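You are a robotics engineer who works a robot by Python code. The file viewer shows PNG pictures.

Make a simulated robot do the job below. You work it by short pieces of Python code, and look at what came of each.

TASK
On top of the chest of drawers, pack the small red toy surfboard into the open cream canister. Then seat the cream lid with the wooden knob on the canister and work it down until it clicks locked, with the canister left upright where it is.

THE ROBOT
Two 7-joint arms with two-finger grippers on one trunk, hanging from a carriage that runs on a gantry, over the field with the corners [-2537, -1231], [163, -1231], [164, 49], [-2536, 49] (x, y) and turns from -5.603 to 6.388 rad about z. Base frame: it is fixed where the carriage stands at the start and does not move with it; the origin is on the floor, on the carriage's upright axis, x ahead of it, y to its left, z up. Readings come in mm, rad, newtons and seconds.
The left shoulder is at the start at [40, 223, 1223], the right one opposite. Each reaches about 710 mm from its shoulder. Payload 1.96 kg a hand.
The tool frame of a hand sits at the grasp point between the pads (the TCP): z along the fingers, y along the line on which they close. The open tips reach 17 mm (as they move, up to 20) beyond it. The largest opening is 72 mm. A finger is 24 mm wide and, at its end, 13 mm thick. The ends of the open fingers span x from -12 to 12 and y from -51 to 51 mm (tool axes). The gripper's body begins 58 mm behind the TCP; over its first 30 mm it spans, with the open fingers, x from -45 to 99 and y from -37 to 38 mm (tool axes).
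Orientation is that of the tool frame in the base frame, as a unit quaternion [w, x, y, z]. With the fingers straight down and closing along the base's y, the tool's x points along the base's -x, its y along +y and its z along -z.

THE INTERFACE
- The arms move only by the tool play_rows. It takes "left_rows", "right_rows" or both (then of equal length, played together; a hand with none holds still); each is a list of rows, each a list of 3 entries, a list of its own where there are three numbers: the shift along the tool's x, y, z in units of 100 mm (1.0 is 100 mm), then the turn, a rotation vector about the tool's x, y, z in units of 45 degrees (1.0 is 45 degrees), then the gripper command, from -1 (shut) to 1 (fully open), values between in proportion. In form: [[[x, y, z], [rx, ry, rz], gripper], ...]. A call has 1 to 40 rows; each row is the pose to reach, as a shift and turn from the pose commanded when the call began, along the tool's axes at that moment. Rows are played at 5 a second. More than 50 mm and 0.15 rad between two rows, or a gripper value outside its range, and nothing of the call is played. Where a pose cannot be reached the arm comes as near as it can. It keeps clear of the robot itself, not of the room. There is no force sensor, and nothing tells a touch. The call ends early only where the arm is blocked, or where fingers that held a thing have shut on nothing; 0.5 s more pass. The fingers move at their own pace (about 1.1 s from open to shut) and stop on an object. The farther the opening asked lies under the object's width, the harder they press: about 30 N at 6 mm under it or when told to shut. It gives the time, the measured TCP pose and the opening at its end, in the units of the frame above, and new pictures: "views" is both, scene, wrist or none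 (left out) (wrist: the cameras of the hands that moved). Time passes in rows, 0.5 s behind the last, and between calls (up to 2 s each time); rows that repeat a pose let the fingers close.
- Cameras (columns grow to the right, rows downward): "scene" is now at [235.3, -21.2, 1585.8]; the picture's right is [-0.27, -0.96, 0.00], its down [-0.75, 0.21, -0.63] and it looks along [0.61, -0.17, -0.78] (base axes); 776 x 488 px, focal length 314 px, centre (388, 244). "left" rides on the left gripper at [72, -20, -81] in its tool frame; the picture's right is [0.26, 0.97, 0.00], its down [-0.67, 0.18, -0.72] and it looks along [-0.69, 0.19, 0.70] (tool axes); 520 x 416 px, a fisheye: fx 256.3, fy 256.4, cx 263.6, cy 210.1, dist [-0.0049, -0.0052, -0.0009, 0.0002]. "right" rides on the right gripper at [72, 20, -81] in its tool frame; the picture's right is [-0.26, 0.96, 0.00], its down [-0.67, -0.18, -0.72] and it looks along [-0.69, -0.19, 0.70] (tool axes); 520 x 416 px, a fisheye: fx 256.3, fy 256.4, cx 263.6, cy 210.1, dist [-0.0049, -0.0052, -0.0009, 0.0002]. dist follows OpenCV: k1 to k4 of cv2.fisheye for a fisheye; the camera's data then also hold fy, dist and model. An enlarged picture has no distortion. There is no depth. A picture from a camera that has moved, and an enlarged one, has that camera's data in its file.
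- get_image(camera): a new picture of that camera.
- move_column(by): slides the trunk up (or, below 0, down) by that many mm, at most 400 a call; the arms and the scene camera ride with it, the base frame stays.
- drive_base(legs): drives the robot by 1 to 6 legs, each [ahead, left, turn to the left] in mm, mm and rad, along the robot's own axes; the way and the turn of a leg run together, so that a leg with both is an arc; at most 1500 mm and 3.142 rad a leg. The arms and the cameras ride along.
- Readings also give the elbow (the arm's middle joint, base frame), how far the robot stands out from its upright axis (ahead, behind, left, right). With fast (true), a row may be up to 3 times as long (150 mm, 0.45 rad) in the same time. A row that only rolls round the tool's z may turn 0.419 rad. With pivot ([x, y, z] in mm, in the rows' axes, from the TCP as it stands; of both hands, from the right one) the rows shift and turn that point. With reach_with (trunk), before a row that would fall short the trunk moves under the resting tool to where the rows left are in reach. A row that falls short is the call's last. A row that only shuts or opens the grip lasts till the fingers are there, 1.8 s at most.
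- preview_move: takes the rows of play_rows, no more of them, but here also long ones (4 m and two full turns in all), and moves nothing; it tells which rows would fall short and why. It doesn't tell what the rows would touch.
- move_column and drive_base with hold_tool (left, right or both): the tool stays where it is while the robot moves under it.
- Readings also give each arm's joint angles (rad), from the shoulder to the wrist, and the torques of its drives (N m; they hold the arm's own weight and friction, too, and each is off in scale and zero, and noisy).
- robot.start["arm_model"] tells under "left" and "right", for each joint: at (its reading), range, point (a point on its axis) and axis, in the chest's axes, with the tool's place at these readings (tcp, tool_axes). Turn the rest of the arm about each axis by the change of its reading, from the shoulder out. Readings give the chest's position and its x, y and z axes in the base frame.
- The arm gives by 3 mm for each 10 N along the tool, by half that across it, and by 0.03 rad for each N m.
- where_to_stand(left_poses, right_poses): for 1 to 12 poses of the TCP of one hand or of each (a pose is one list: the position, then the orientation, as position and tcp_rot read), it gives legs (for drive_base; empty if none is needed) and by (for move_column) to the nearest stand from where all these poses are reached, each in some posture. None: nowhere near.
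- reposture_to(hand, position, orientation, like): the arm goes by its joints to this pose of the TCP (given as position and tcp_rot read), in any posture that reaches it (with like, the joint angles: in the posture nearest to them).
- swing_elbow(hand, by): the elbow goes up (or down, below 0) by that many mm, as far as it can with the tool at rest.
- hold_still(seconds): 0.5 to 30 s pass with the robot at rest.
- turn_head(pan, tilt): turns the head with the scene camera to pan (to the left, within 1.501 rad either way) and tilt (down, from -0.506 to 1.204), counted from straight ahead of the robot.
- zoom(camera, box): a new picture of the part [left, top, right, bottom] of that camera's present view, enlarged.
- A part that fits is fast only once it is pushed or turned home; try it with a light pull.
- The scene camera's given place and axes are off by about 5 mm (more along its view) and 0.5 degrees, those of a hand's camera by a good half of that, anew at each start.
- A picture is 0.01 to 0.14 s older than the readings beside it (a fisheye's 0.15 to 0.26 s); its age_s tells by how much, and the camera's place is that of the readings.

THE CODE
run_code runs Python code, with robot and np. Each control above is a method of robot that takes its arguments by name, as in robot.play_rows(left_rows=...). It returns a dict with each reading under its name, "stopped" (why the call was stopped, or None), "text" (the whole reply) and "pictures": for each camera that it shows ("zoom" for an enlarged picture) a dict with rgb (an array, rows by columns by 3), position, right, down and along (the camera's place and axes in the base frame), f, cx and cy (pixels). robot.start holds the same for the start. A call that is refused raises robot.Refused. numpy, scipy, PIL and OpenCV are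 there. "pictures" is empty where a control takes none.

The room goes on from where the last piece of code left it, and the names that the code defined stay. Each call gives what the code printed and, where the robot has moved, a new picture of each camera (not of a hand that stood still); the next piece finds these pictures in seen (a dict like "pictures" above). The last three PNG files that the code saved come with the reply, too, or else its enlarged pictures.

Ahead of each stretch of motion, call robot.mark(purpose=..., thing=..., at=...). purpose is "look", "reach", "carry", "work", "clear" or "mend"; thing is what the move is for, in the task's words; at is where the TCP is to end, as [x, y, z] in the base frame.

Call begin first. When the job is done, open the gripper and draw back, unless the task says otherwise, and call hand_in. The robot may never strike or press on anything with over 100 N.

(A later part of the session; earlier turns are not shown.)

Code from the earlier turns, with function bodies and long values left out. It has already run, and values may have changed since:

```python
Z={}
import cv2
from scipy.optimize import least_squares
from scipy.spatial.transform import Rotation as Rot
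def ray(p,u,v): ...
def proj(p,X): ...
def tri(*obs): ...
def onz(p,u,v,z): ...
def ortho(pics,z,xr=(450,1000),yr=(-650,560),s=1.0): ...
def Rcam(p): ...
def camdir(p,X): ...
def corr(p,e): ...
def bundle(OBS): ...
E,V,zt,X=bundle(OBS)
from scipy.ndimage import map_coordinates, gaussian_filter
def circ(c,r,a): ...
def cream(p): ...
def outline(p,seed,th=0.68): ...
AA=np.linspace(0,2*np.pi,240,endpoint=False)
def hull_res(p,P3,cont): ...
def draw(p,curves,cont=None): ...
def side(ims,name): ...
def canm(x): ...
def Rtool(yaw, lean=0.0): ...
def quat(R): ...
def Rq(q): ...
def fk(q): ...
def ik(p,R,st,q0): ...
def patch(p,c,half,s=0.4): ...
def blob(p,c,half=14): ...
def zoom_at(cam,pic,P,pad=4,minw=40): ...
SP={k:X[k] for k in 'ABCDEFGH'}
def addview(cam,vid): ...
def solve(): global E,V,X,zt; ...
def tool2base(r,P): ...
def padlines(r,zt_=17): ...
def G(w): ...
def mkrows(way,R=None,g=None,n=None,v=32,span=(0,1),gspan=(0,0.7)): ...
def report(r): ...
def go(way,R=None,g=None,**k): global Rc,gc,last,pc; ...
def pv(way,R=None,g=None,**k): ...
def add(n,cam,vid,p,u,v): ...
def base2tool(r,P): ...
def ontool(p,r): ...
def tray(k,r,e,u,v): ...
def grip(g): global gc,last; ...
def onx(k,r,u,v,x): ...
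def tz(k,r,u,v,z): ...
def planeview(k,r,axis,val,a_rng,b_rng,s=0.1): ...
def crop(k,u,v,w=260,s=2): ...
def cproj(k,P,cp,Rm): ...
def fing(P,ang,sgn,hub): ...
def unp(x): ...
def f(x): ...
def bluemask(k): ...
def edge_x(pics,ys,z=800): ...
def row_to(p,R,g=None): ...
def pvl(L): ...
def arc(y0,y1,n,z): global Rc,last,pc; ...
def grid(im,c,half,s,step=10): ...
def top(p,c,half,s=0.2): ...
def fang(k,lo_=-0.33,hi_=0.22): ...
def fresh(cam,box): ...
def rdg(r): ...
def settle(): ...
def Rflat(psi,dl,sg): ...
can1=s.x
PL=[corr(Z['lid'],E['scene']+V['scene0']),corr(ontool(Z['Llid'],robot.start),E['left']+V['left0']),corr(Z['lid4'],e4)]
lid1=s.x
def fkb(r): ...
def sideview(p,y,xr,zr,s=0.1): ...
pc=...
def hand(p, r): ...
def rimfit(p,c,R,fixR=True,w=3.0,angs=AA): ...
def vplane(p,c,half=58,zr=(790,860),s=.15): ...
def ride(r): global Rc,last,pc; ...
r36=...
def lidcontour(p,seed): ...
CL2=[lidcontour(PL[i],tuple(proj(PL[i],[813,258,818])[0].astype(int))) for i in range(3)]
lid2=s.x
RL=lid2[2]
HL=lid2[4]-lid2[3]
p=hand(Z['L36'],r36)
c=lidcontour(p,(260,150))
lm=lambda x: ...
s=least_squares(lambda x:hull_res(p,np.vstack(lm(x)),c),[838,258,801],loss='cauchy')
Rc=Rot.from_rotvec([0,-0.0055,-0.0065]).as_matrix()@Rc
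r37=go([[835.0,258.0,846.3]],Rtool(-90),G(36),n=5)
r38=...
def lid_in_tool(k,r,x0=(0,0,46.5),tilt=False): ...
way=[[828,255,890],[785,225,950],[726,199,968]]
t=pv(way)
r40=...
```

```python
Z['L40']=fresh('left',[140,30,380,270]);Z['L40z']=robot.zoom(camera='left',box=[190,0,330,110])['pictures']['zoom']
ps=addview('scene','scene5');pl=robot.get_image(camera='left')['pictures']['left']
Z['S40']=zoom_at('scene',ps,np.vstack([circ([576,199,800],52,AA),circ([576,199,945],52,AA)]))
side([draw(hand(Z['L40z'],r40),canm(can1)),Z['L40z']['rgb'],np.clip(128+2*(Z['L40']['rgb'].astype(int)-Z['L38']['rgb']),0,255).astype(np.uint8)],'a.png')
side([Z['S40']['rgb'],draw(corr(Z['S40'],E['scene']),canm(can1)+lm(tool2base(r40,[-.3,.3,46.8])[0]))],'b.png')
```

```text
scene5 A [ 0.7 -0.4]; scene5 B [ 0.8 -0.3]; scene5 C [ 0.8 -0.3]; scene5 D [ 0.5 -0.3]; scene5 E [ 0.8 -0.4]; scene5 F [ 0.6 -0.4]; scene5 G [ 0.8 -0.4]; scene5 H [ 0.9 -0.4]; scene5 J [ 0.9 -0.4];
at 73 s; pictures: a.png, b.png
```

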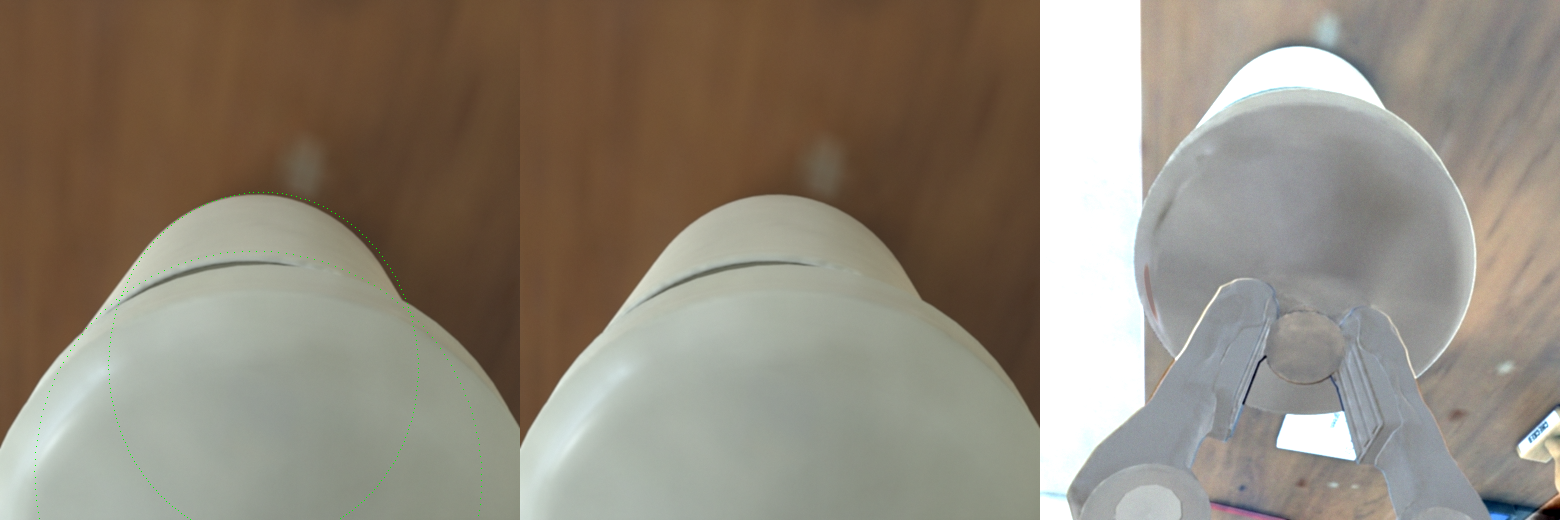

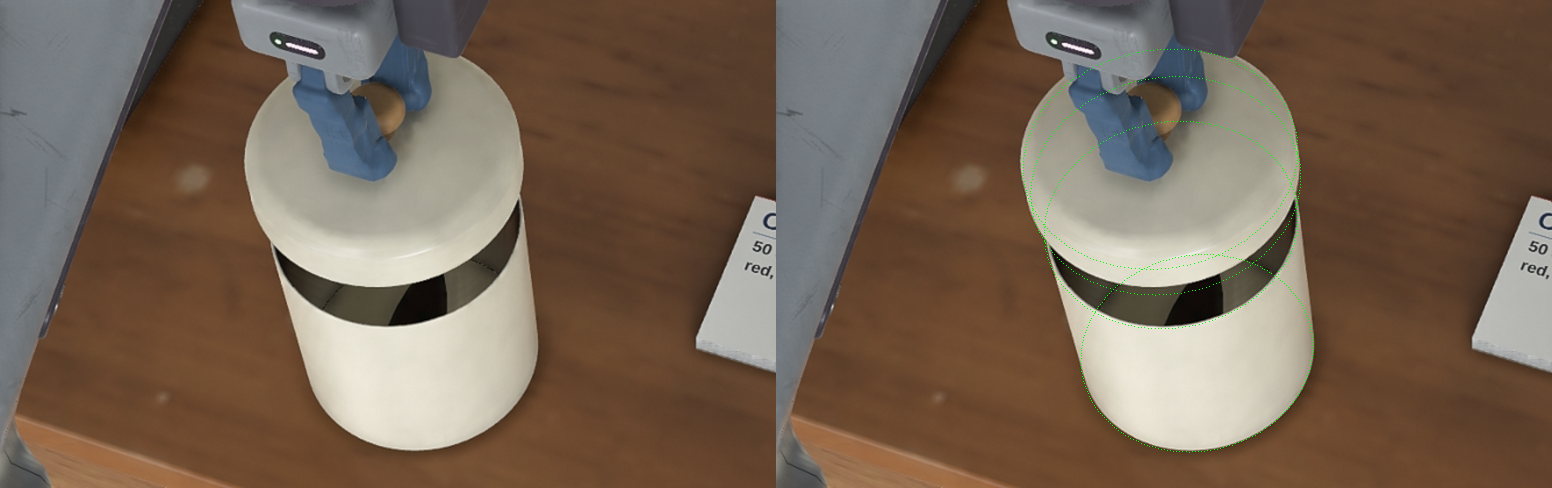

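```python
solve();e5=E['scene']+V['scene5']
def edges(p,P3,ctr,w=9,sign=-1,thr=1.5,ch=1):
    im=gaussian_filter(p['rgb'].astype(float),(.7,.7,0));uv=proj(p,P3);tn=np.gradient(uv,axis=0);nn=np.stack([tn[:,1],-tn[:,0]],1);nn/=np.linalg.norm(nn,axis=1)[:,None]
    c=proj(p,ctr)[0];t=np.arange(-w,w,.25);out=[]
    for q,d in zip(uv,nn):
        if d@(q-c)<0:d=-d
        v=np.stack([map_coordinates(im[...,k],[q[1]+t*d[1],q[0]+t*d[0]],order=1) for k in range(3)],1)
        if (v[:,2]>1.02*v[:,0]+6).any(): continue
        g=sign*np.gradient(gaussian_filter(v[:,ch],2));i=g.argmax()
        if g[i]>thr and 3<i<len(t)-4: out.append(q+d*t[i])
    return np.array(out)
def lidpts(x,RLb=None):
    Rl=Rot.from_rotvec([x[3],x[4],0]).as_matrix();return [circ([0,0,h],RL,AA)@Rl.T+x[:3] for h in(0,HL)]
def sil(p,curves):
    P=np.vstack(curves);uv=proj(p,P);idx=set(cv2.convexHull(uv.astype(np.float32),returnPoints=False)[:,0]);return np.array([i in idx for i in range(len(P))]).reshape(len(curves),-1)
def sil_edges(p,curves,**k):
    m=sil(p,curves);ctr=np.vstack(curves).mean(0);out=[]
    for c,mm in zip(curves,m):
        s0=np.argmin(mm);c=np.roll(c,-s0,0)[np.roll(mm,-s0)]
        if len(c)>4:
            e=edges(p,c,ctr,**k)
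            if len(e): out.append(e)
    return np.vstack(out)
def spots_hand(r):
    out=[]
    for n,P in SP.items():
        if n in 'LM': continue
        q0=hand(pl,r)
        if camdir(q0,P)[2]<0.5: continue
        uv=proj(q0,circ(P,22,AA[::10]));box=[int(max(uv[:,0].min()-4,0)),int(max(uv[:,1].min()-4,0)),int(min(uv[:,0].max()+4,520)),int(min(uv[:,1].max()+4,416))]
        try: t=robot.zoom(camera='left',box=box)['pictures']['zoom']
        except robot.Refused: continue
        q=hand(t,r);b=blob(q,P,12)
        if b is not None: out.append((n,P,camdir(q,b)));print(n,(b-P).round(1),end=' ')
    print();return out
sp=spots_hand(r40)
pS=corr(Z['S40'],e5);pH=hand(Z['L40'],r40);pZ=hand(Z['L40z'],r40)
x0=np.r_[578,199.4,921,0,0.02]
eS=sil_edges(pS,lidpts(x0),w=10);eH=lidcontour(pH,(265,170));eH=sil_edges(pH,lidpts([577.7,199.4,920,0,0]),w=8,thr=1.2)
eCs=sil_edges(pS,canm(can1),w=5);eCs=eCs[eCs[:,1]>330]
sc=least_squares(lambda x:hull_res(pS,np.vstack(canm([x[0],x[1],x[2],can1[3],can1[4]])),eCs)-.5,can1[:3],loss='cauchy');print('can in scene',sc.x)
print('rim in scene',rimfit(pS,[575.7,199.2,896.5],47,False,2.5,np.radians(np.arange(130,290,1.5))))
cz=lidcontour(pZ,(260,225));cz=cz[(cz[:,1]<292)|((cz[:,1]<325)&(cz[:,0]<200))]
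canC=np.array([575.7,199.2,48.0,can1[3],896.5])
def f(x):
    e=x[5:];a=corr(pH,e);b=corr(pZ,e)
    r=[(hull_res(pS,np.vstack(lidpts(x)),eS)-.5),(hull_res(a,np.vstack(lidpts(x)),eH)-.5),hull_res(b,np.vstack(canm(canC)),cz[::2]),e/np.array([2,2,2,.005,.005,.005])]
    for n,P,d in sp: r.append((camdir(a,P)-d)*np.linalg.norm(P-a['position'])*2)
    return np.concatenate(r)
s=least_squares(f,np.r_[x0,np.zeros(6)],loss='soft_l1',x_scale='jac');print(s.x,np.median(abs(s.fun)));print('sd',np.sqrt(np.diag(np.linalg.inv(s.jac.T@s.jac))))
xl=s.x
side([draw(pS,lidpts(xl),eS),draw(corr(pH,xl[5:]),lidpts(xl)+canm(canC),eH)],'a.png')
```

```text
cost 16.202761503137168 z [800.2437 799.6592] sd 2.3599176143371015
{'scene': array([-0.2426, -0.2145,  0.6952, -0.0019, -0.0109,  0.0016]), 'left': array([ 2.4871,  5.5485,  3.3107, -0.0013,  0.004 ,  0.0008]), 'right': array([-1.2936, -0.1344,  2.902 ,  0.0008, -0.0033, -0.0026])}
{'left0': array([ 0.3723, -0.0788,  0.3291,  0.0003,  0.0022, -0.0002]), 'left1': array([-0.377 , -0.1296,  0.1772,  0.0005, -0.0029,  0.0001]), 'left2': array([ 0.1327,  0.1349, -0.0422, -0.0003,  0.0007,  0.    ]), 'left3': array([-0.0285,  0.2954, -0.3668, -0.0007,  0.0006,  0.0002]), 'right0': array([-0.1164, -0.0121,  0.1161,  0.0002, -0.0008, -0.0007]), 'scene0': array([ 0.0147, -0.0296, -0.0108,  0.    , -0.0007,  0.0001]), 'scene1': array([ 0.0155, -0.0469,  0.0356,  0.0004,  0.0003,  0.0001]), 'scene2': array([ 0.023 , -0.0632,  0.0522,  0.0003,  0.0002, -0.0002]), 'scene4': array([-0.0389,  0.0877, -0.0273, -0.0007, -0.0006,  0.0002]), 'scene5': array([-0.024 ,  0.0435, -0.0428, -0.0003, -0.0004,  0.    ])}
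A [-4.9  6.1  0. ] B [-3.8  4.   0. ] C [-4.4  4.1  0. ] E [-5.1  0.9  0. ] 
can in scene [575.9627 199.3232  48.018 ]
rim in scene (array([575.41, 199.18, 896.5 ]), np.float64(46.89), 107, 0.06)
[578.6985 201.0438 922.0276  -0.0043   0.0016   0.8631  -0.4805  -2.2589
  -0.0065   0.0031  -0.0011] 0.247181178914758
sd [0.1139 0.093  0.2086 0.003  0.0023 0.279  0.2795 0.1151 0.0007 0.001
 0.0011]
at 73 s; pictures: a.png
```

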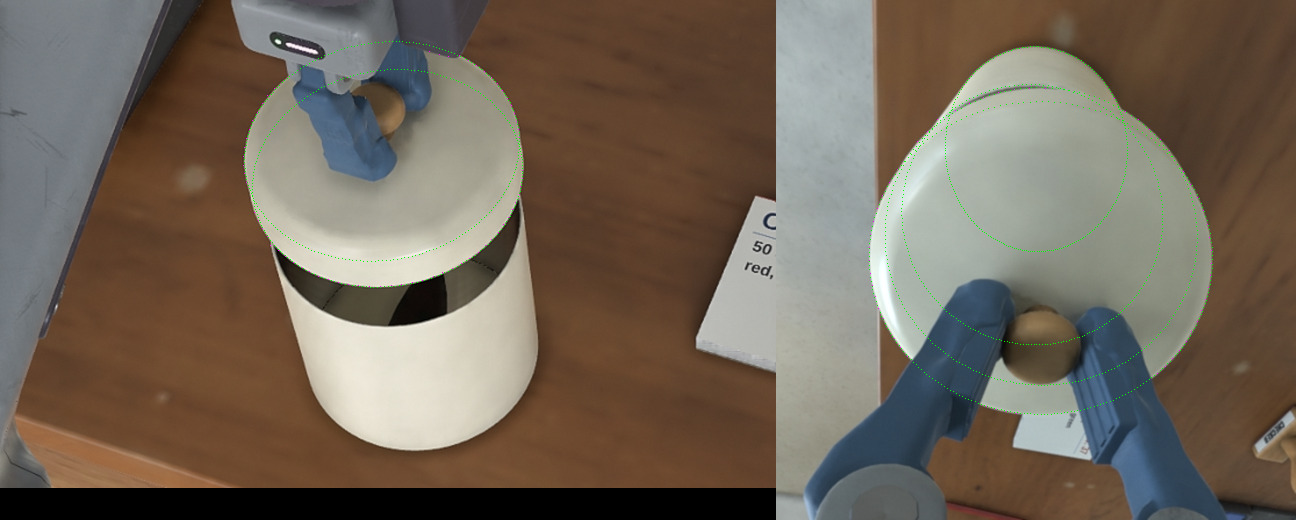

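```python
robot.mark(purpose='carry',thing='cream lid with the wooden knob',at=[574.5,198,930])
r41=go([pc+[-3.0,-1.8,-22]],n=4);print(fkb(r40),fkb(r41))
```

```text
t 74.9 stopped None pos [574.7, 197.2, 945.8] cmd [573.6 197.8 946. ] err [ 1.1 -0.6 -0.2] rot err [0.     0.     0.0028] w 17.4
  q [2.3, 0.674, -1.009, 1.717, -0.466, -0.414, -1.503] tau [6.37, -7.47, -2.54, -2.95, 0.02, -0.03, 0.05] chest [1.5, 39.1, 1222.1]
[576.7514 197.8748 966.6505] [575.5002 196.6789 945.1223]
at 75 s; pictures: scene, left
```

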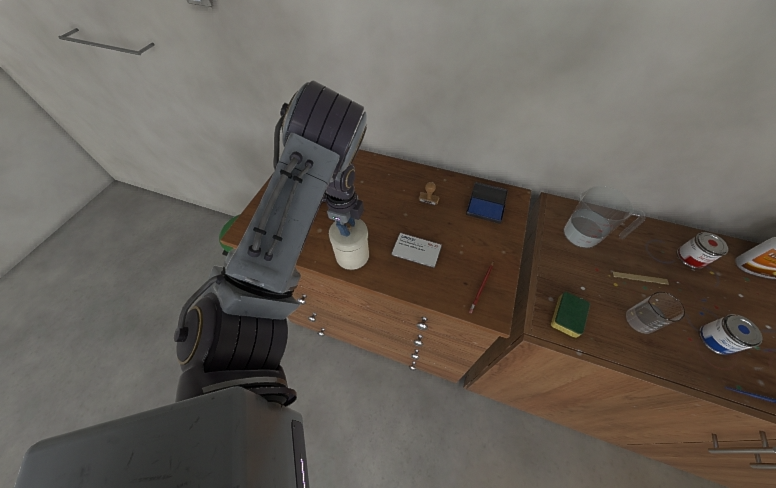

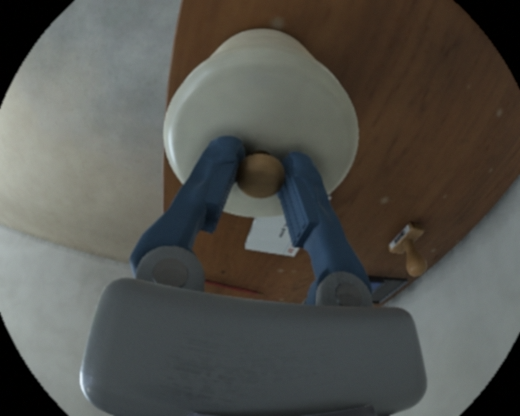

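```python
def measure(r,guess,tag):
    global pl
    pl=robot.get_image(camera='left')['pictures']['left']
    Z['L'+tag]=robot.zoom(camera='left',box=[140,10,380,250])['pictures']['zoom']
    Z['S'+tag]=zoom_at('scene',ps,np.vstack([circ([576,199,800],52,AA),circ([576,199,945],52,AA)]))
    S=dict(Z['S'+tag]);S.update({k:Z['S40'][k] for k in('position','right','down','along')});pS=corr(S,e5);pH=hand(Z['L'+tag],r)
    sp=spots_hand(r)
    g=np.r_[guess,0,0];eS=sil_edges(pS,lidpts(g),w=4,thr=4)
    eH=sil_edges(pH,lidpts(np.r_[tool2base(r,[-.3,.3,46.8])[0],0,0]),w=6,thr=2)
    def f(x):
        e=x[5:];a=corr(pH,e)
        rr=[(hull_res(pS,np.vstack(lidpts(x)),eS)-.5),(hull_res(a,np.vstack(lidpts(x)),eH)-.5),(e-xl[5:])/np.array([1.5,1.5,1.5,.003,.003,.003]),x[3:5]/.02]
        for n,P,d in sp: rr.append((camdir(a,P)-d)*np.linalg.norm(P-a['position'])*2)
        return np.concatenate(rr)
    s=least_squares(f,np.r_[g,xl[5:]],loss='soft_l1',x_scale='jac');print('lid',s.x[:5],'sd',np.sqrt(np.diag(np.linalg.inv(s.jac.T@s.jac)))[:5])
    eC=sil_edges(pS,canm(can1),w=12,thr=4);eC=eC[eC[:,1]>330]
    sc=least_squares(lambda x:hull_res(pS,np.vstack(canm([x[0],x[1],48.02,can1[3],can1[4]])),eC)-.5,can1[:2],loss='cauchy');print('can',sc.x)
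    side([pS['rgb'][:,150:620],draw(pS,lidpts(s.x),eS)[:,150:620],draw(corr(pH,s.x[5:]),lidpts(s.x)+canm(canC),eH)],'a.png')
    return s.x,pS
m41,pS41=measure(r41,[575.7,199.2,900],'41')
```

```text
B [-3.1  1.9  0. ] C [-3.6  1.9  0. ] E [-4.  -0.4  0. ] G [-6.2 -1.6  0. ] J [-5.5 -0.7  0. ] 
lid [575.9944 198.2314 902.3732  -0.0053  -0.0018] sd [0.3471 0.2346 0.5291 0.0043 0.0036]
can [576.256  199.2786]
at 75 s; pictures: a.png
```

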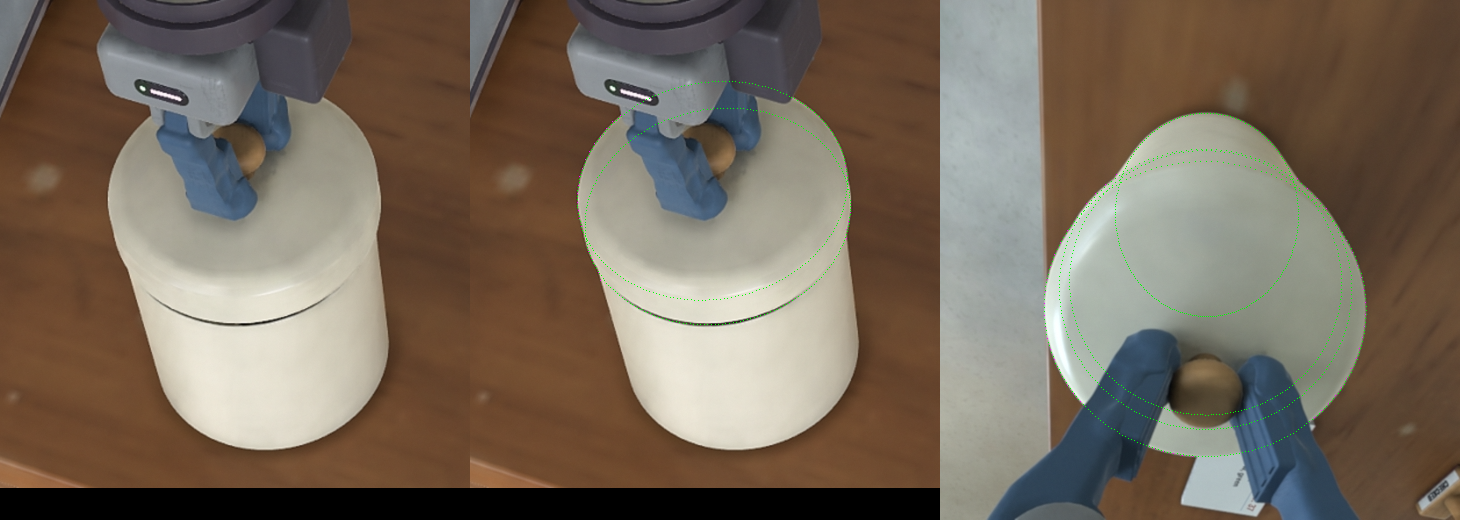

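```python
pS=pS41
eS=sil_edges(pS,lidpts(m41),w=4,thr=4)
g_=gaussian_filter(pS['rgb'][...,1].astype(float),.6);sl=[]
for u in range(340,450,3):
    col=g_[305:335,u];i=col.argmin();w=np.clip(np.percentile(col,70)-25-col,0,None);w[:max(i-4,0)]=0;w[i+5:]=0
    cen=305+(w*np.arange(30)).sum()/w.sum();wd=np.clip(np.percentile(col,70)-col[max(i-4,0):i+5],0,None).sum()/(np.percentile(col,70)-55);sl.append((u,cen-wd/2))
eS2=np.vstack([eS,sl])
for z in(900,901,902,903):
    s=least_squares(lambda x:hull_res(pS,np.vstack(lidpts([x[0],x[1],z,-.004,0])),eS2)-.5,[576,199],loss='soft_l1');print(z,s.x,s.cost)
pH=hand(Z['L41'],r41);sp=spots_hand(r41)
eH=sil_edges(pH,lidpts(np.r_[tool2base(r41,[-.3,.3,46.8])[0],0,0]),w=6,thr=2)
pZ=hand(robot.zoom(camera='left',box=[190,0,330,110])['pictures']['zoom'],r41);cz=lidcontour(pZ,(260,225));cz=cz[(cz[:,1]<270)]
def f(x):
    e=x[5:];a=corr(pH,e);b=corr(pZ,e)
    r=[(hull_res(pS,np.vstack(lidpts(x)),eS2)-.5),(hull_res(a,np.vstack(lidpts(x)),eH)-.5),hull_res(b,np.vstack(canm(canC)),cz[::2]),(e-xl[5:])/np.array([1.5,1.5,1.5,.003,.003,.003])]
    for n,P,d in sp: r.append((camdir(a,P)-d)*np.linalg.norm(P-a['position'])*2)
    return np.concatenate(r)
s=least_squares(f,m41,loss='soft_l1',x_scale='jac');print(s.x[:5])
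```

```text
900 [577.9109 199.3516] 28.188408971917546
901 [577.3429 198.9714] 22.99040599642927
902 [576.7749 198.5915] 22.77519283818582
903 [576.211  198.2133] 27.403924766726902
B [-3.1  1.8  0. ] C [-3.6  1.9  0. ] E [-4.  -0.4  0. ] G [-6.2 -1.6  0. ] J [-5.5 -0.7  0. ] 
[576.3407 198.318  902.4611  -0.0096   0.0059]
at 75 s; pictures: 382_zoom.png, 383_zoom.png, 384_zoom.png
```

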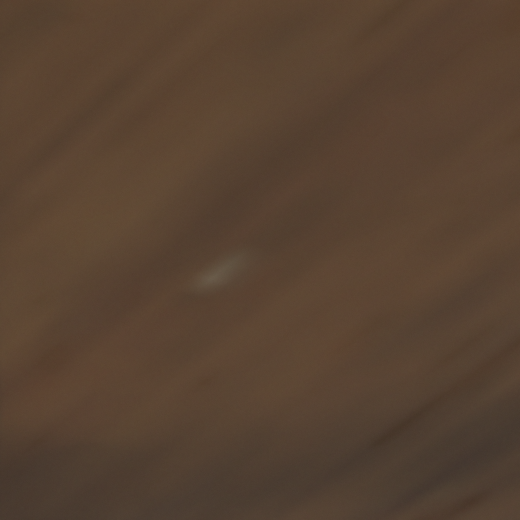

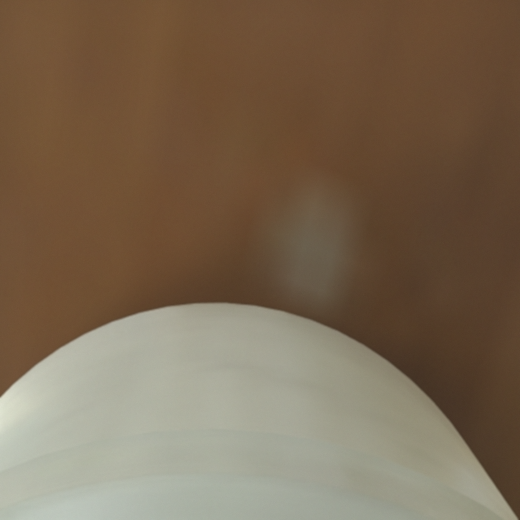

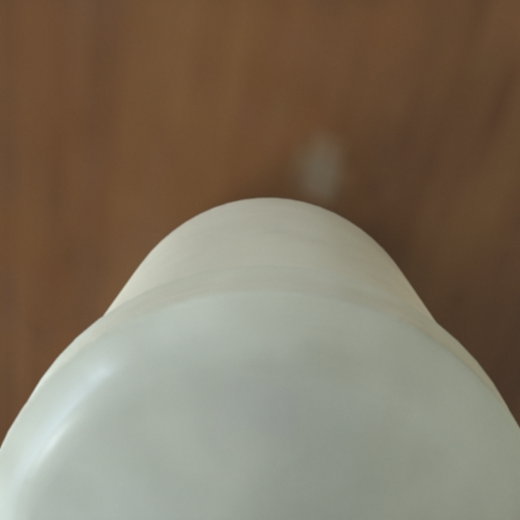

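```python
def force(r,ref):
    q=np.array(r['left_joint angles']);p,R,pts,ax=fk(q);A=np.array(r['chest axes']).T
    J=(A@np.cross(ax,p-pts).T)/1000;dt=np.array(r['left_joint torques'])-np.array(ref['left_joint torques'])
    return (-np.linalg.lstsq(J.T,dt,rcond=None)[0]).round(1)
r42=go([pc+[-0.9,0.6,-3],pc+[-0.9,0.6,-11]],n=4);print(fkb(r42),force(r42,r41));settle();settle()
m42,pS42=measure(r42,[575.9,199.2,901.7+fkb(r42)[2]-945.1],'42')
```

```text
t 76.0 stopped None pos [574.5, 197.8, 933.4] cmd [572.7 198.4 935. ] err [ 1.8 -0.6 -1.6] rot err [0.     0.     0.0028] w 17.4
  q [2.269, 0.698, -0.981, 1.705, -0.459, -0.393, -1.504] tau [6.38, -7.05, -2.65, -2.85, 0.04, 0.11, 0.01] chest [1.6, 39.1, 1222.1]
[574.2034 197.291  933.7842] [-0.2 -0.3  1.1]
B [-4.3  5.2  0. ] C [-5.1  5.4  0. ] E [-6.   0.9  0. ] 
lid [575.4831 199.1515 891.1686  -0.0069  -0.0027] sd [0.3623 0.233  0.5087 0.004  0.0039]
can [576.2153 199.2544]
at 76 s; pictures: scene, left, a.png
```

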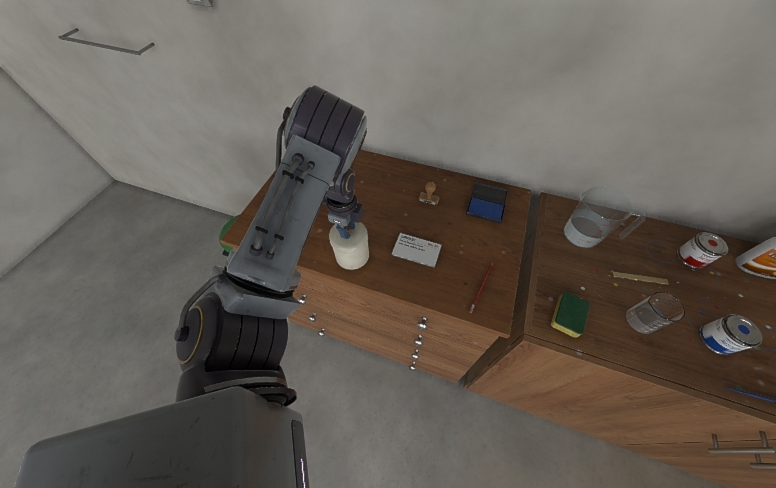

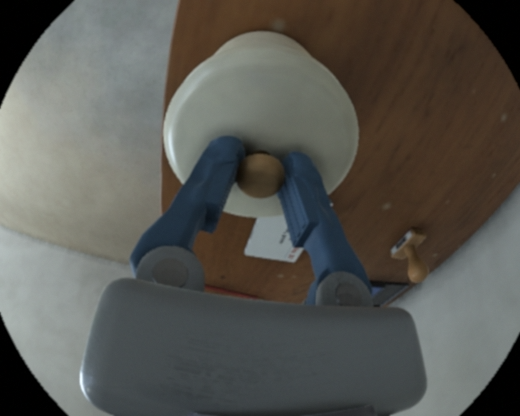

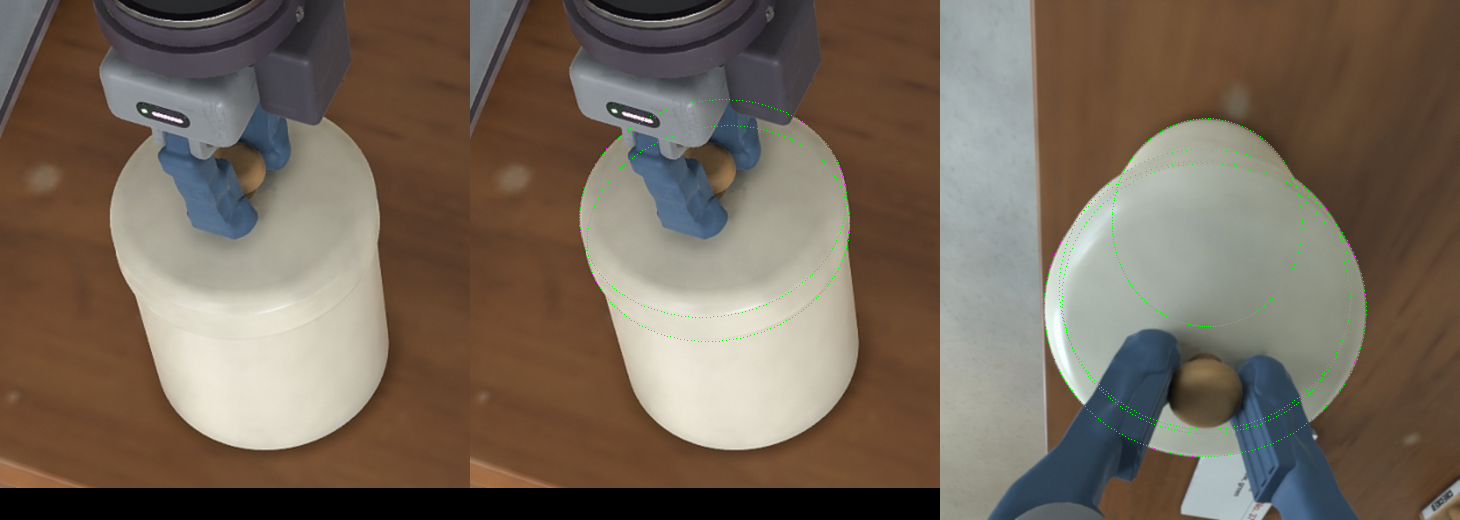

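```python
robot.mark(purpose='work',thing='cream lid with the wooden knob',at=[574.3,197.8,924])
r43=go([pc+[0,0,-16]],n=6);print(fkb(r43),force(r43,r42));settle();settle()
m43,pS43=measure(r43,[575.9,199.2,901.7+fkb(r43)[2]-945.1],'43')
```

```text
t 77.4 stopped None pos [574.6, 198.3, 926.2] cmd [572.7 198.4 919. ] err [ 1.9 -0.1  7.2] rot err [-0.0028 -0.      0.0028] w 17.4
  q [2.241, 0.716, -0.955, 1.693, -0.452, -0.379, -1.503] tau [3.42, -3.21, -0.85, -1.36, 0.41, 1.04, 0.0] chest [2.5, 39.4, 1222.4]
[574.2385 197.7503 925.3818] [-3.5 -0.7 21.7]
B [-2.5  0.3  0. ] C [-2.7  0.4  0. ] E [-3.3 -1.1  0. ] G [-5.1 -2.1  0. ] J [-4.5 -1.5  0. ] 
lid [574.807  199.0179 881.6829  -0.0084  -0.0026] sd [0.3449 0.2215 0.4862 0.004  0.0037]
can [574.5812 198.8502]
at 77 s; pictures: scene, left, a.png
```

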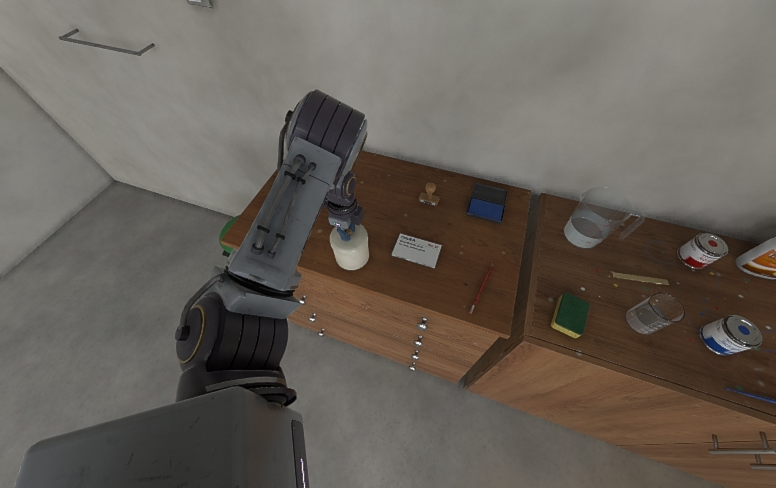

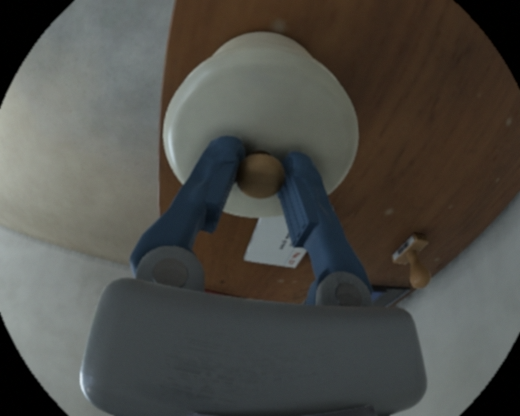

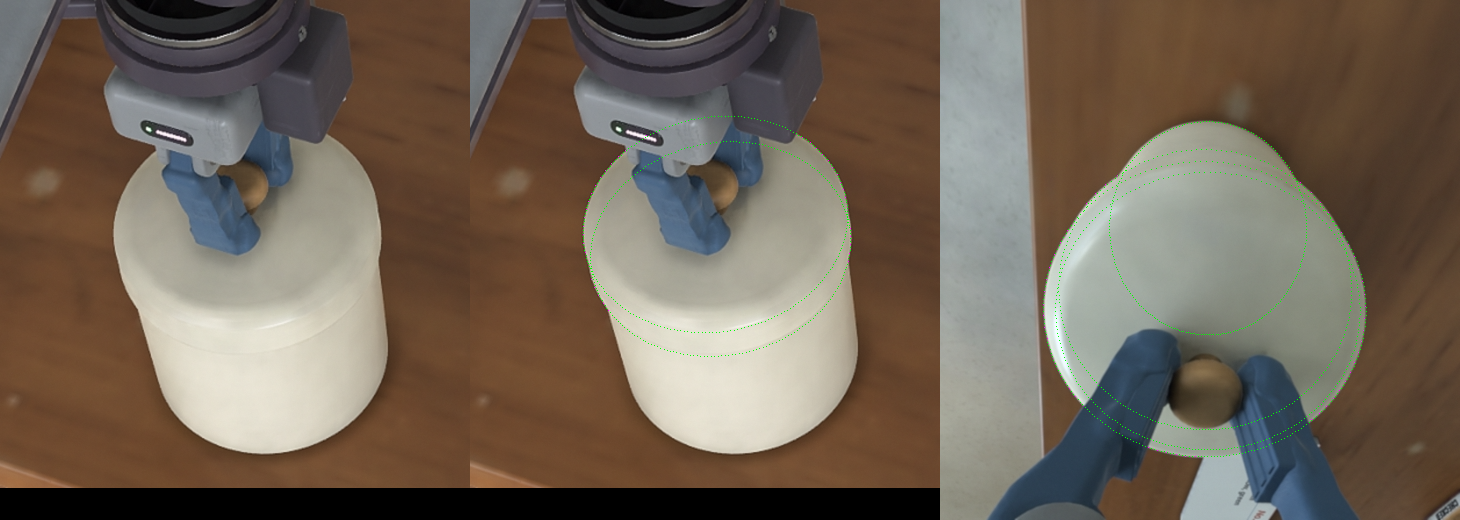

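```python
r44=go([pc+[0.5,0,-7]],n=4);print(fkb(r44),force(r44,r42));settle();settle()
m44,pS44=measure(r44,[574,198.8,901.7+fkb(r44)[2]-945.1],'44')
```

```text
t 78.7 stopped stopped in row 4 (left hand): the arm was blocked; the commanded pose is now the measured one pos [574.6, 198.3, 926.2] cmd [573.2 198.4 912. ] err [ 1.4 -0.1 14.2] rot err [-0.0028 -0.0028  0.0028] w 17.4
  q [2.243, 0.714, -0.96, 1.691, -0.456, -0.382, -1.503] tau [6.16, -7.18, -2.32, -2.03, 0.04, -0.12, 0.0] chest [2.1, 39.2, 1222.3]
t: 78.7
left_position: [574.6, 198.3, 926.2]
left_tcp_rot: [0.002, 0.706, 0.708, 0.0]
left_gripper_width: 17.4
left_joint angles: [2.243, 0.714, -0.96, 1.691, -0.456, -0.382, -1.503]
left_joint torques: [6.16, -7.18, -2.32, -2.03, 0.04, -0.12, 0.0]
left_elbow: [451.7, 114.3, 1323.0]
right_position: [-115.7, -529.3, 1126.6]
right_tcp_rot: [0.001, 0.463, 0.887, 0.0]
right_gripper_width: 71.9
right_joint angles: [2.611, 0.251, -0.478, 1.566, -0.079, -0.995, -0.468]
right_joint torques: [7.78, -5.53, -0.4, -3.83, 0.16, -0.03, 0.01]
right_elbow: [-134.5, -284.3, 1424.1]
left joints allow a turn about the tool's z of: [1.92, -4.887]
trunk travel left (down, up): [-546.0, 294.0]
robot x, y, heading: [4.0, 41.6, -0.963]
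stands out: [445.0, 94.0, 608.0, 475.0]
chest position: [2.1, 39.2, 1222.3]
chest axes: [[0.5729, -0.8197, 0.0001], [0.8197, 0.5729, 0.0002], [-0.0002, 0.0, 1.0]]
head pan, tilt: [1.3, 0.981]
stopped in row 4 (left hand): the arm was blocked; the commanded pose is now the measured one
[574.6509 197.8503 926.3103] [ 2.1  0.7 -0.9]
B [-1.9 -1.1  0. ] C [-2.1 -1.1  0. ] E [-2.6 -1.8  0. ] G [-3.9 -2.4  0. ] J [-3.3 -2.1  0. ] 
lid [575.1636 199.1812 883.5086  -0.0053   0.0004] sd [0.3503 0.226  0.4996 0.004  0.0038]
can [576.1685 199.7259]
at 79 s; pictures: scene, a.png
```

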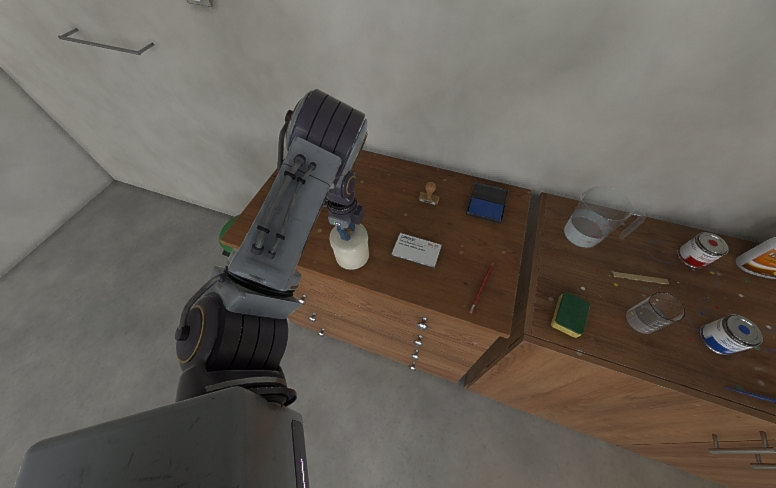

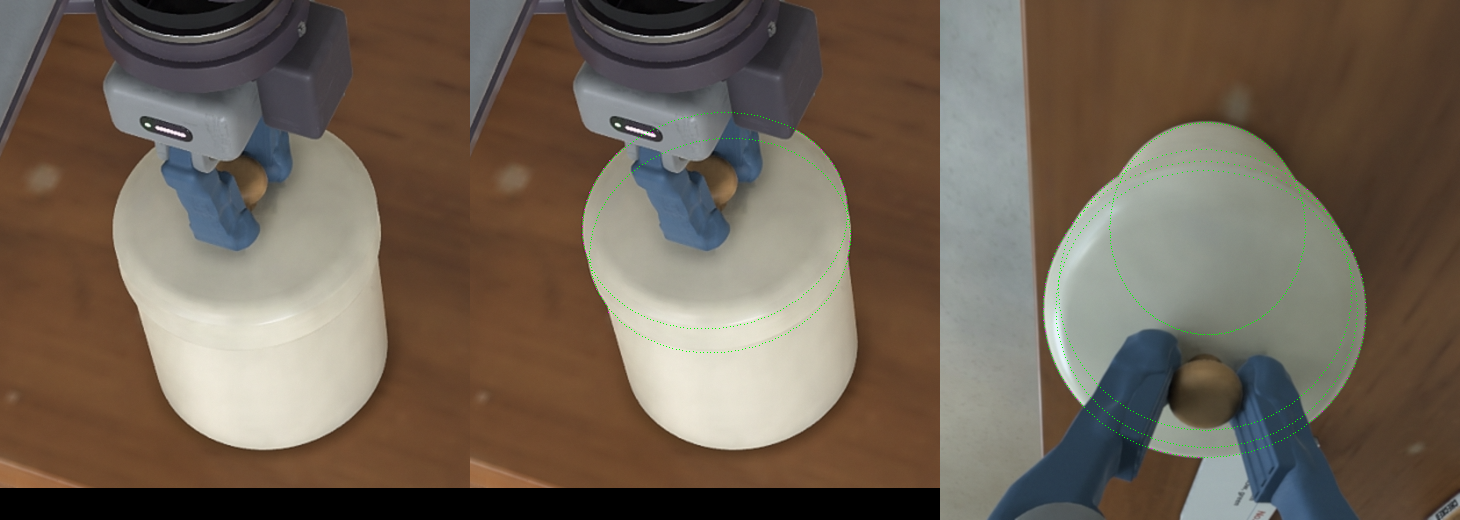

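```python
pc=np.array([574.6,198.2,926.2]);Rc=Rq(r44['left_tcp_rot'])
robot.mark(purpose='work',thing='cream lid with the wooden knob',at=[574.6,198.2,932])
r45=go([pc+[0,0,6]],n=3);print(fkb(r45),force(r45,r42));settle();settle()
Z['S45']=zoom_at('scene',ps,np.vstack([circ([576,199,800],52,AA),circ([576,199,945],52,AA)]))
Z['L45']=robot.zoom(camera='left',box=[140,10,380,250])['pictures']['zoom']
def dif(a,b): return np.clip(128+1.5*(Z[b]['rgb'].astype(int)-Z[a]['rgb']),0,255).astype(np.uint8)
side([Z['S44']['rgb'][:,150:620],Z['S45']['rgb'][:,150:620],dif('S44','S45')[:,150:620]],'a.png')
```

```text
t 79.4 stopped None pos [573.8, 197.2, 929.6] cmd [574.6 198.2 932.2] err [-0.8 -1.  -2.6] rot err [-0.0014  0.0042 -0.0028] w 17.4
  q [2.255, 0.703, -0.97, 1.7, -0.461, -0.387, -1.503] tau [7.22, -7.73, -3.07, -2.87, -0.06, -0.03, 0.06] chest [2.2, 40.1, 1223.2]
[574.4157 197.2059 931.1591] [ 1.4  0.3 -5. ]
at 79 s; pictures: scene, left, a.png
```

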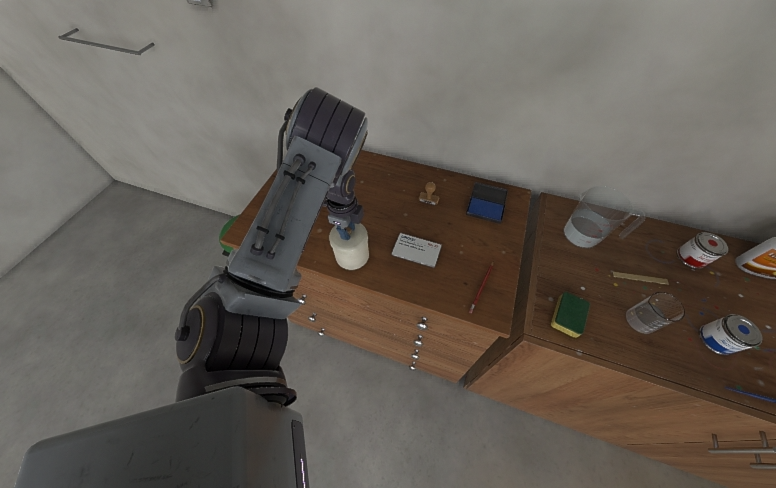

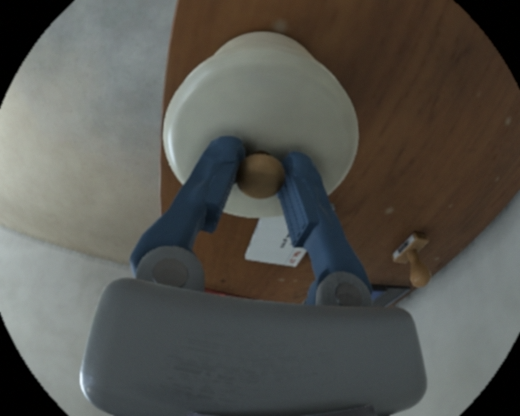

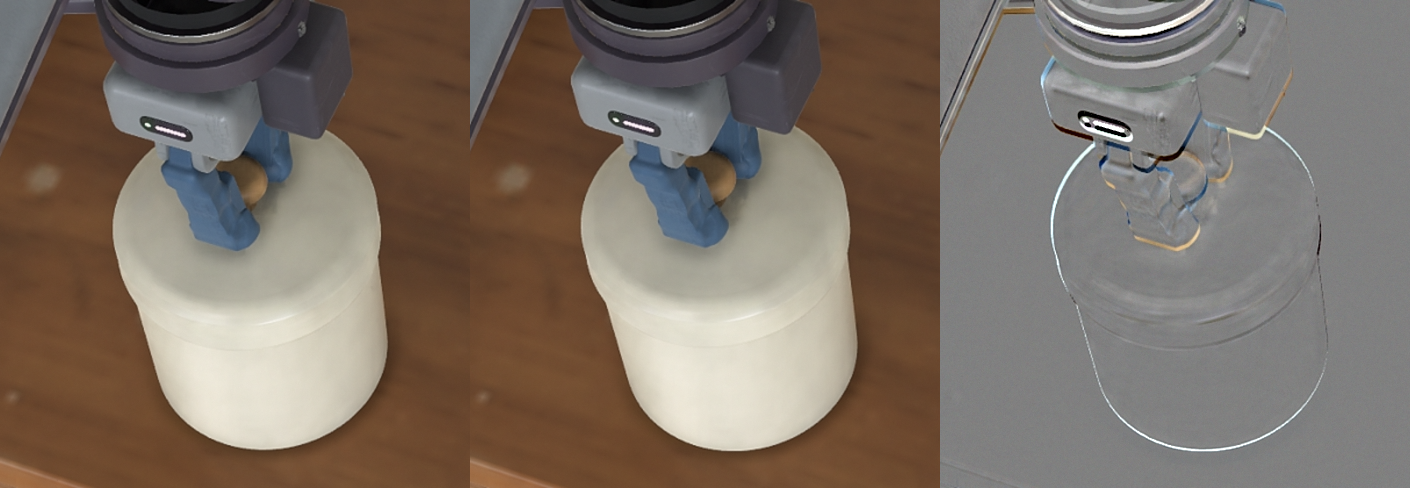

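```python
Z['S45']=zoom_at('scene',ps,np.vstack([circ([576,199,800],52,AA),circ([576,199,945],52,AA)]))
r46=go([pc+[0,0,7]],n=3);print(fkb(r46),force(r46,r42));settle();settle()
Z['S46']=zoom_at('scene',ps,np.vstack([circ([576,199,800],52,AA),circ([576,199,945],52,AA)]))
Z['L46']=robot.zoom(camera='left',box=[140,10,380,250])['pictures']['zoom']
side([dif('S44','S45')[:,150:620],Z['S46']['rgb'][:,150:620],dif('S44','S46')[:,150:620]],'a.png')
side([Z['L44']['rgb'],Z['L46']['rgb'],dif('L44','L46')],'b.png')
```

```text
t 80.8 stopped None pos [572.6, 197.1, 939.2] cmd [574.6 198.2 939.2] err [-2.  -1.1  0. ] rot err [ 0.0014  0.0042 -0.    ] w 17.4
  q [2.278, 0.684, -0.995, 1.716, -0.468, -0.4, -1.501] tau [6.64, -7.38, -2.7, -2.72, -0.07, -0.01, 0.0] chest [2.2, 40.1, 1223.2]
[573.4622 197.85   939.3311] [ 0.9  0.4 -2.1]
at 81 s; pictures: scene, left, a.png, b.png
```

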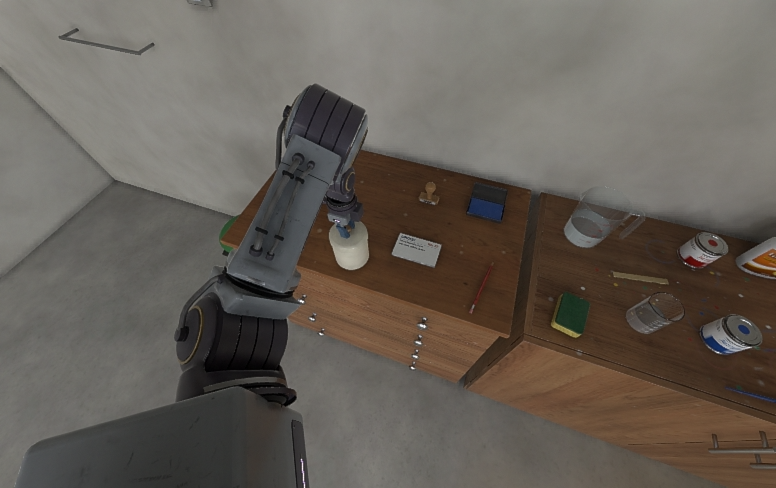

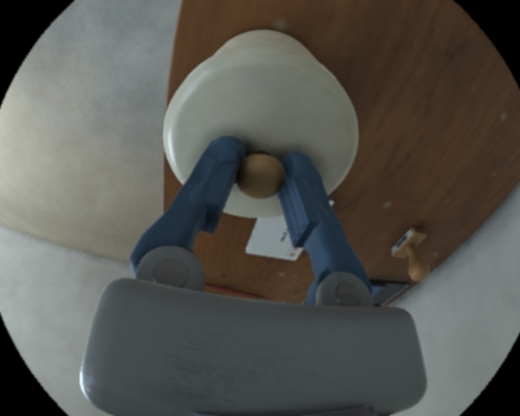

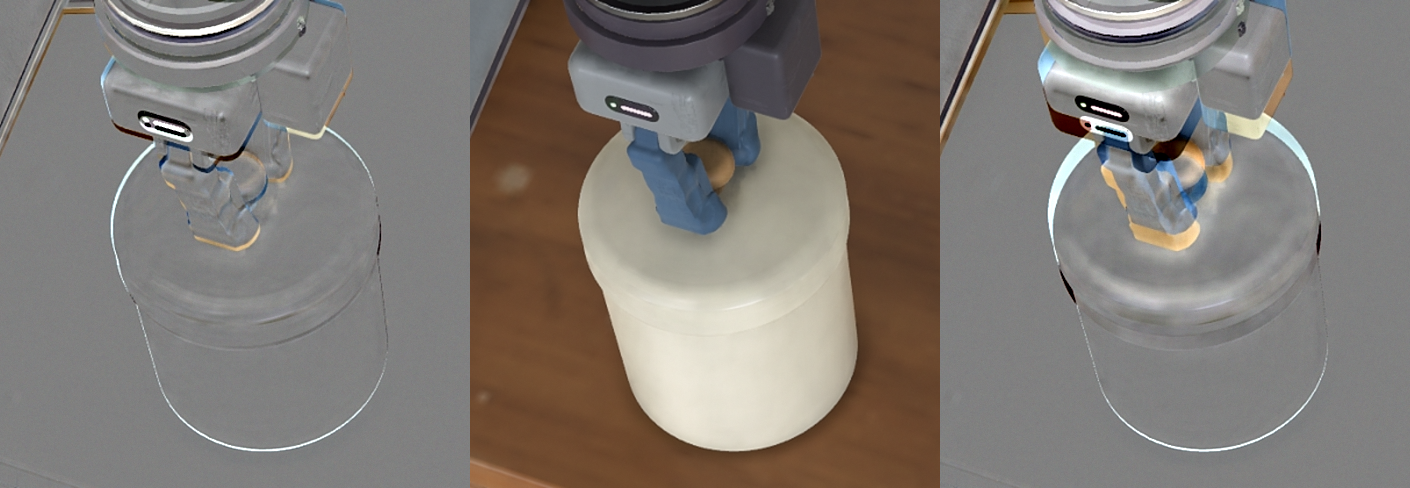

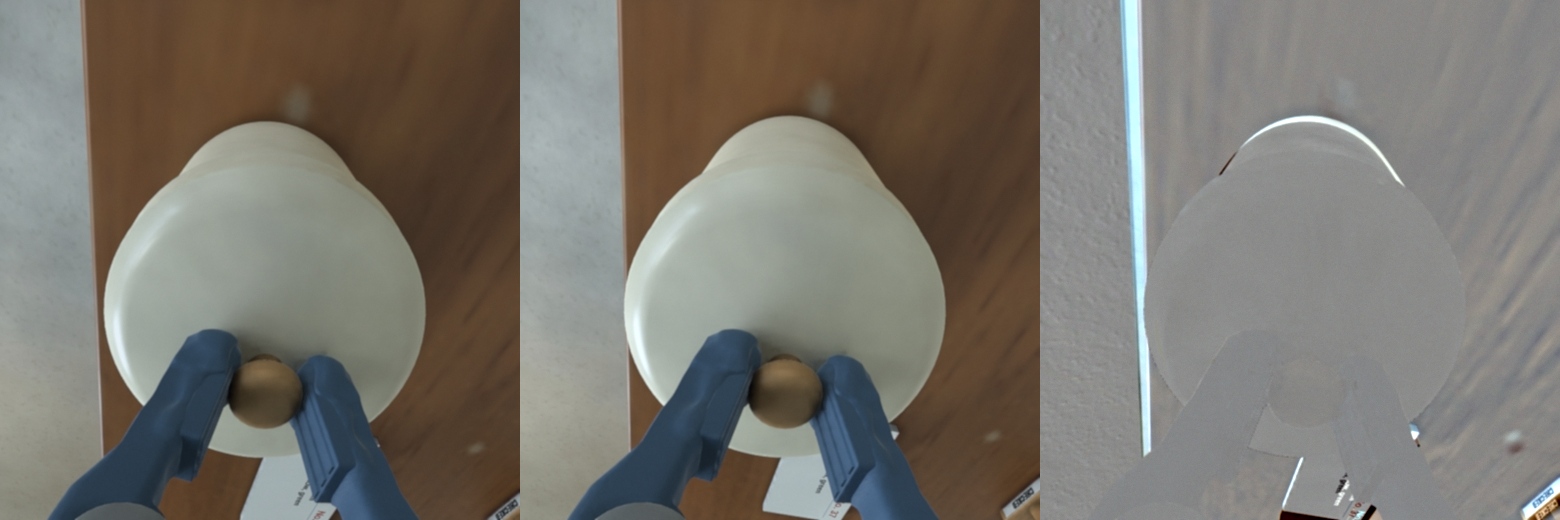

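```python
robot.mark(purpose='work',thing='cream lid with the wooden knob',at=[574,198,925])
r47=go([[574,198.2,970]],Rtool(-90),n=4)
r48=go([[573,198.3,944]],Rtool(-90),n=4);print(fkb(r48));settle();settle()
m48,pS48=measure(r48,[575.7,199.2,901.7+fkb(r48)[2]-946.2],'48')
```

```text
t 82.1 stopped None pos [573.3, 198.3, 967.7] cmd [574.  198.2 970. ] err [-0.7  0.1 -2.3] rot err [-0.0057  0.0028  0.0028] w 17.4
  q [2.356, 0.621, -1.073, 1.751, -0.496, -0.457, -1.503] tau [7.01, -7.65, -3.05, -3.24, -0.02, -0.04, 0.05] chest [2.2, 40.1, 1223.2]
t 83.2 stopped None pos [572.3, 196.1, 943.2] cmd [573.  198.3 944. ] err [-0.7 -2.2 -0.8] rot err [-0.      0.0028  0.0028] w 17.4
  q [2.29, 0.672, -1.011, 1.728, -0.476, -0.403, -1.503] tau [6.42, -7.28, -2.76, -3.05, 0.04, 0.11, -0.01] chest [2.2, 40.1, 1223.2]
[572.5124 198.1414 943.9246]
B [-3.8  4.7  0. ] C [-4.6  4.8  0. ] E [-5.4  0.   0. ] 
lid [573.3203 198.6888 900.5052  -0.018   -0.0017] sd [0.4768 0.2615 0.5617 0.0047 0.0044]
can [575.6322 199.4993]
at 83 s; pictures: scene, left, a.png
```

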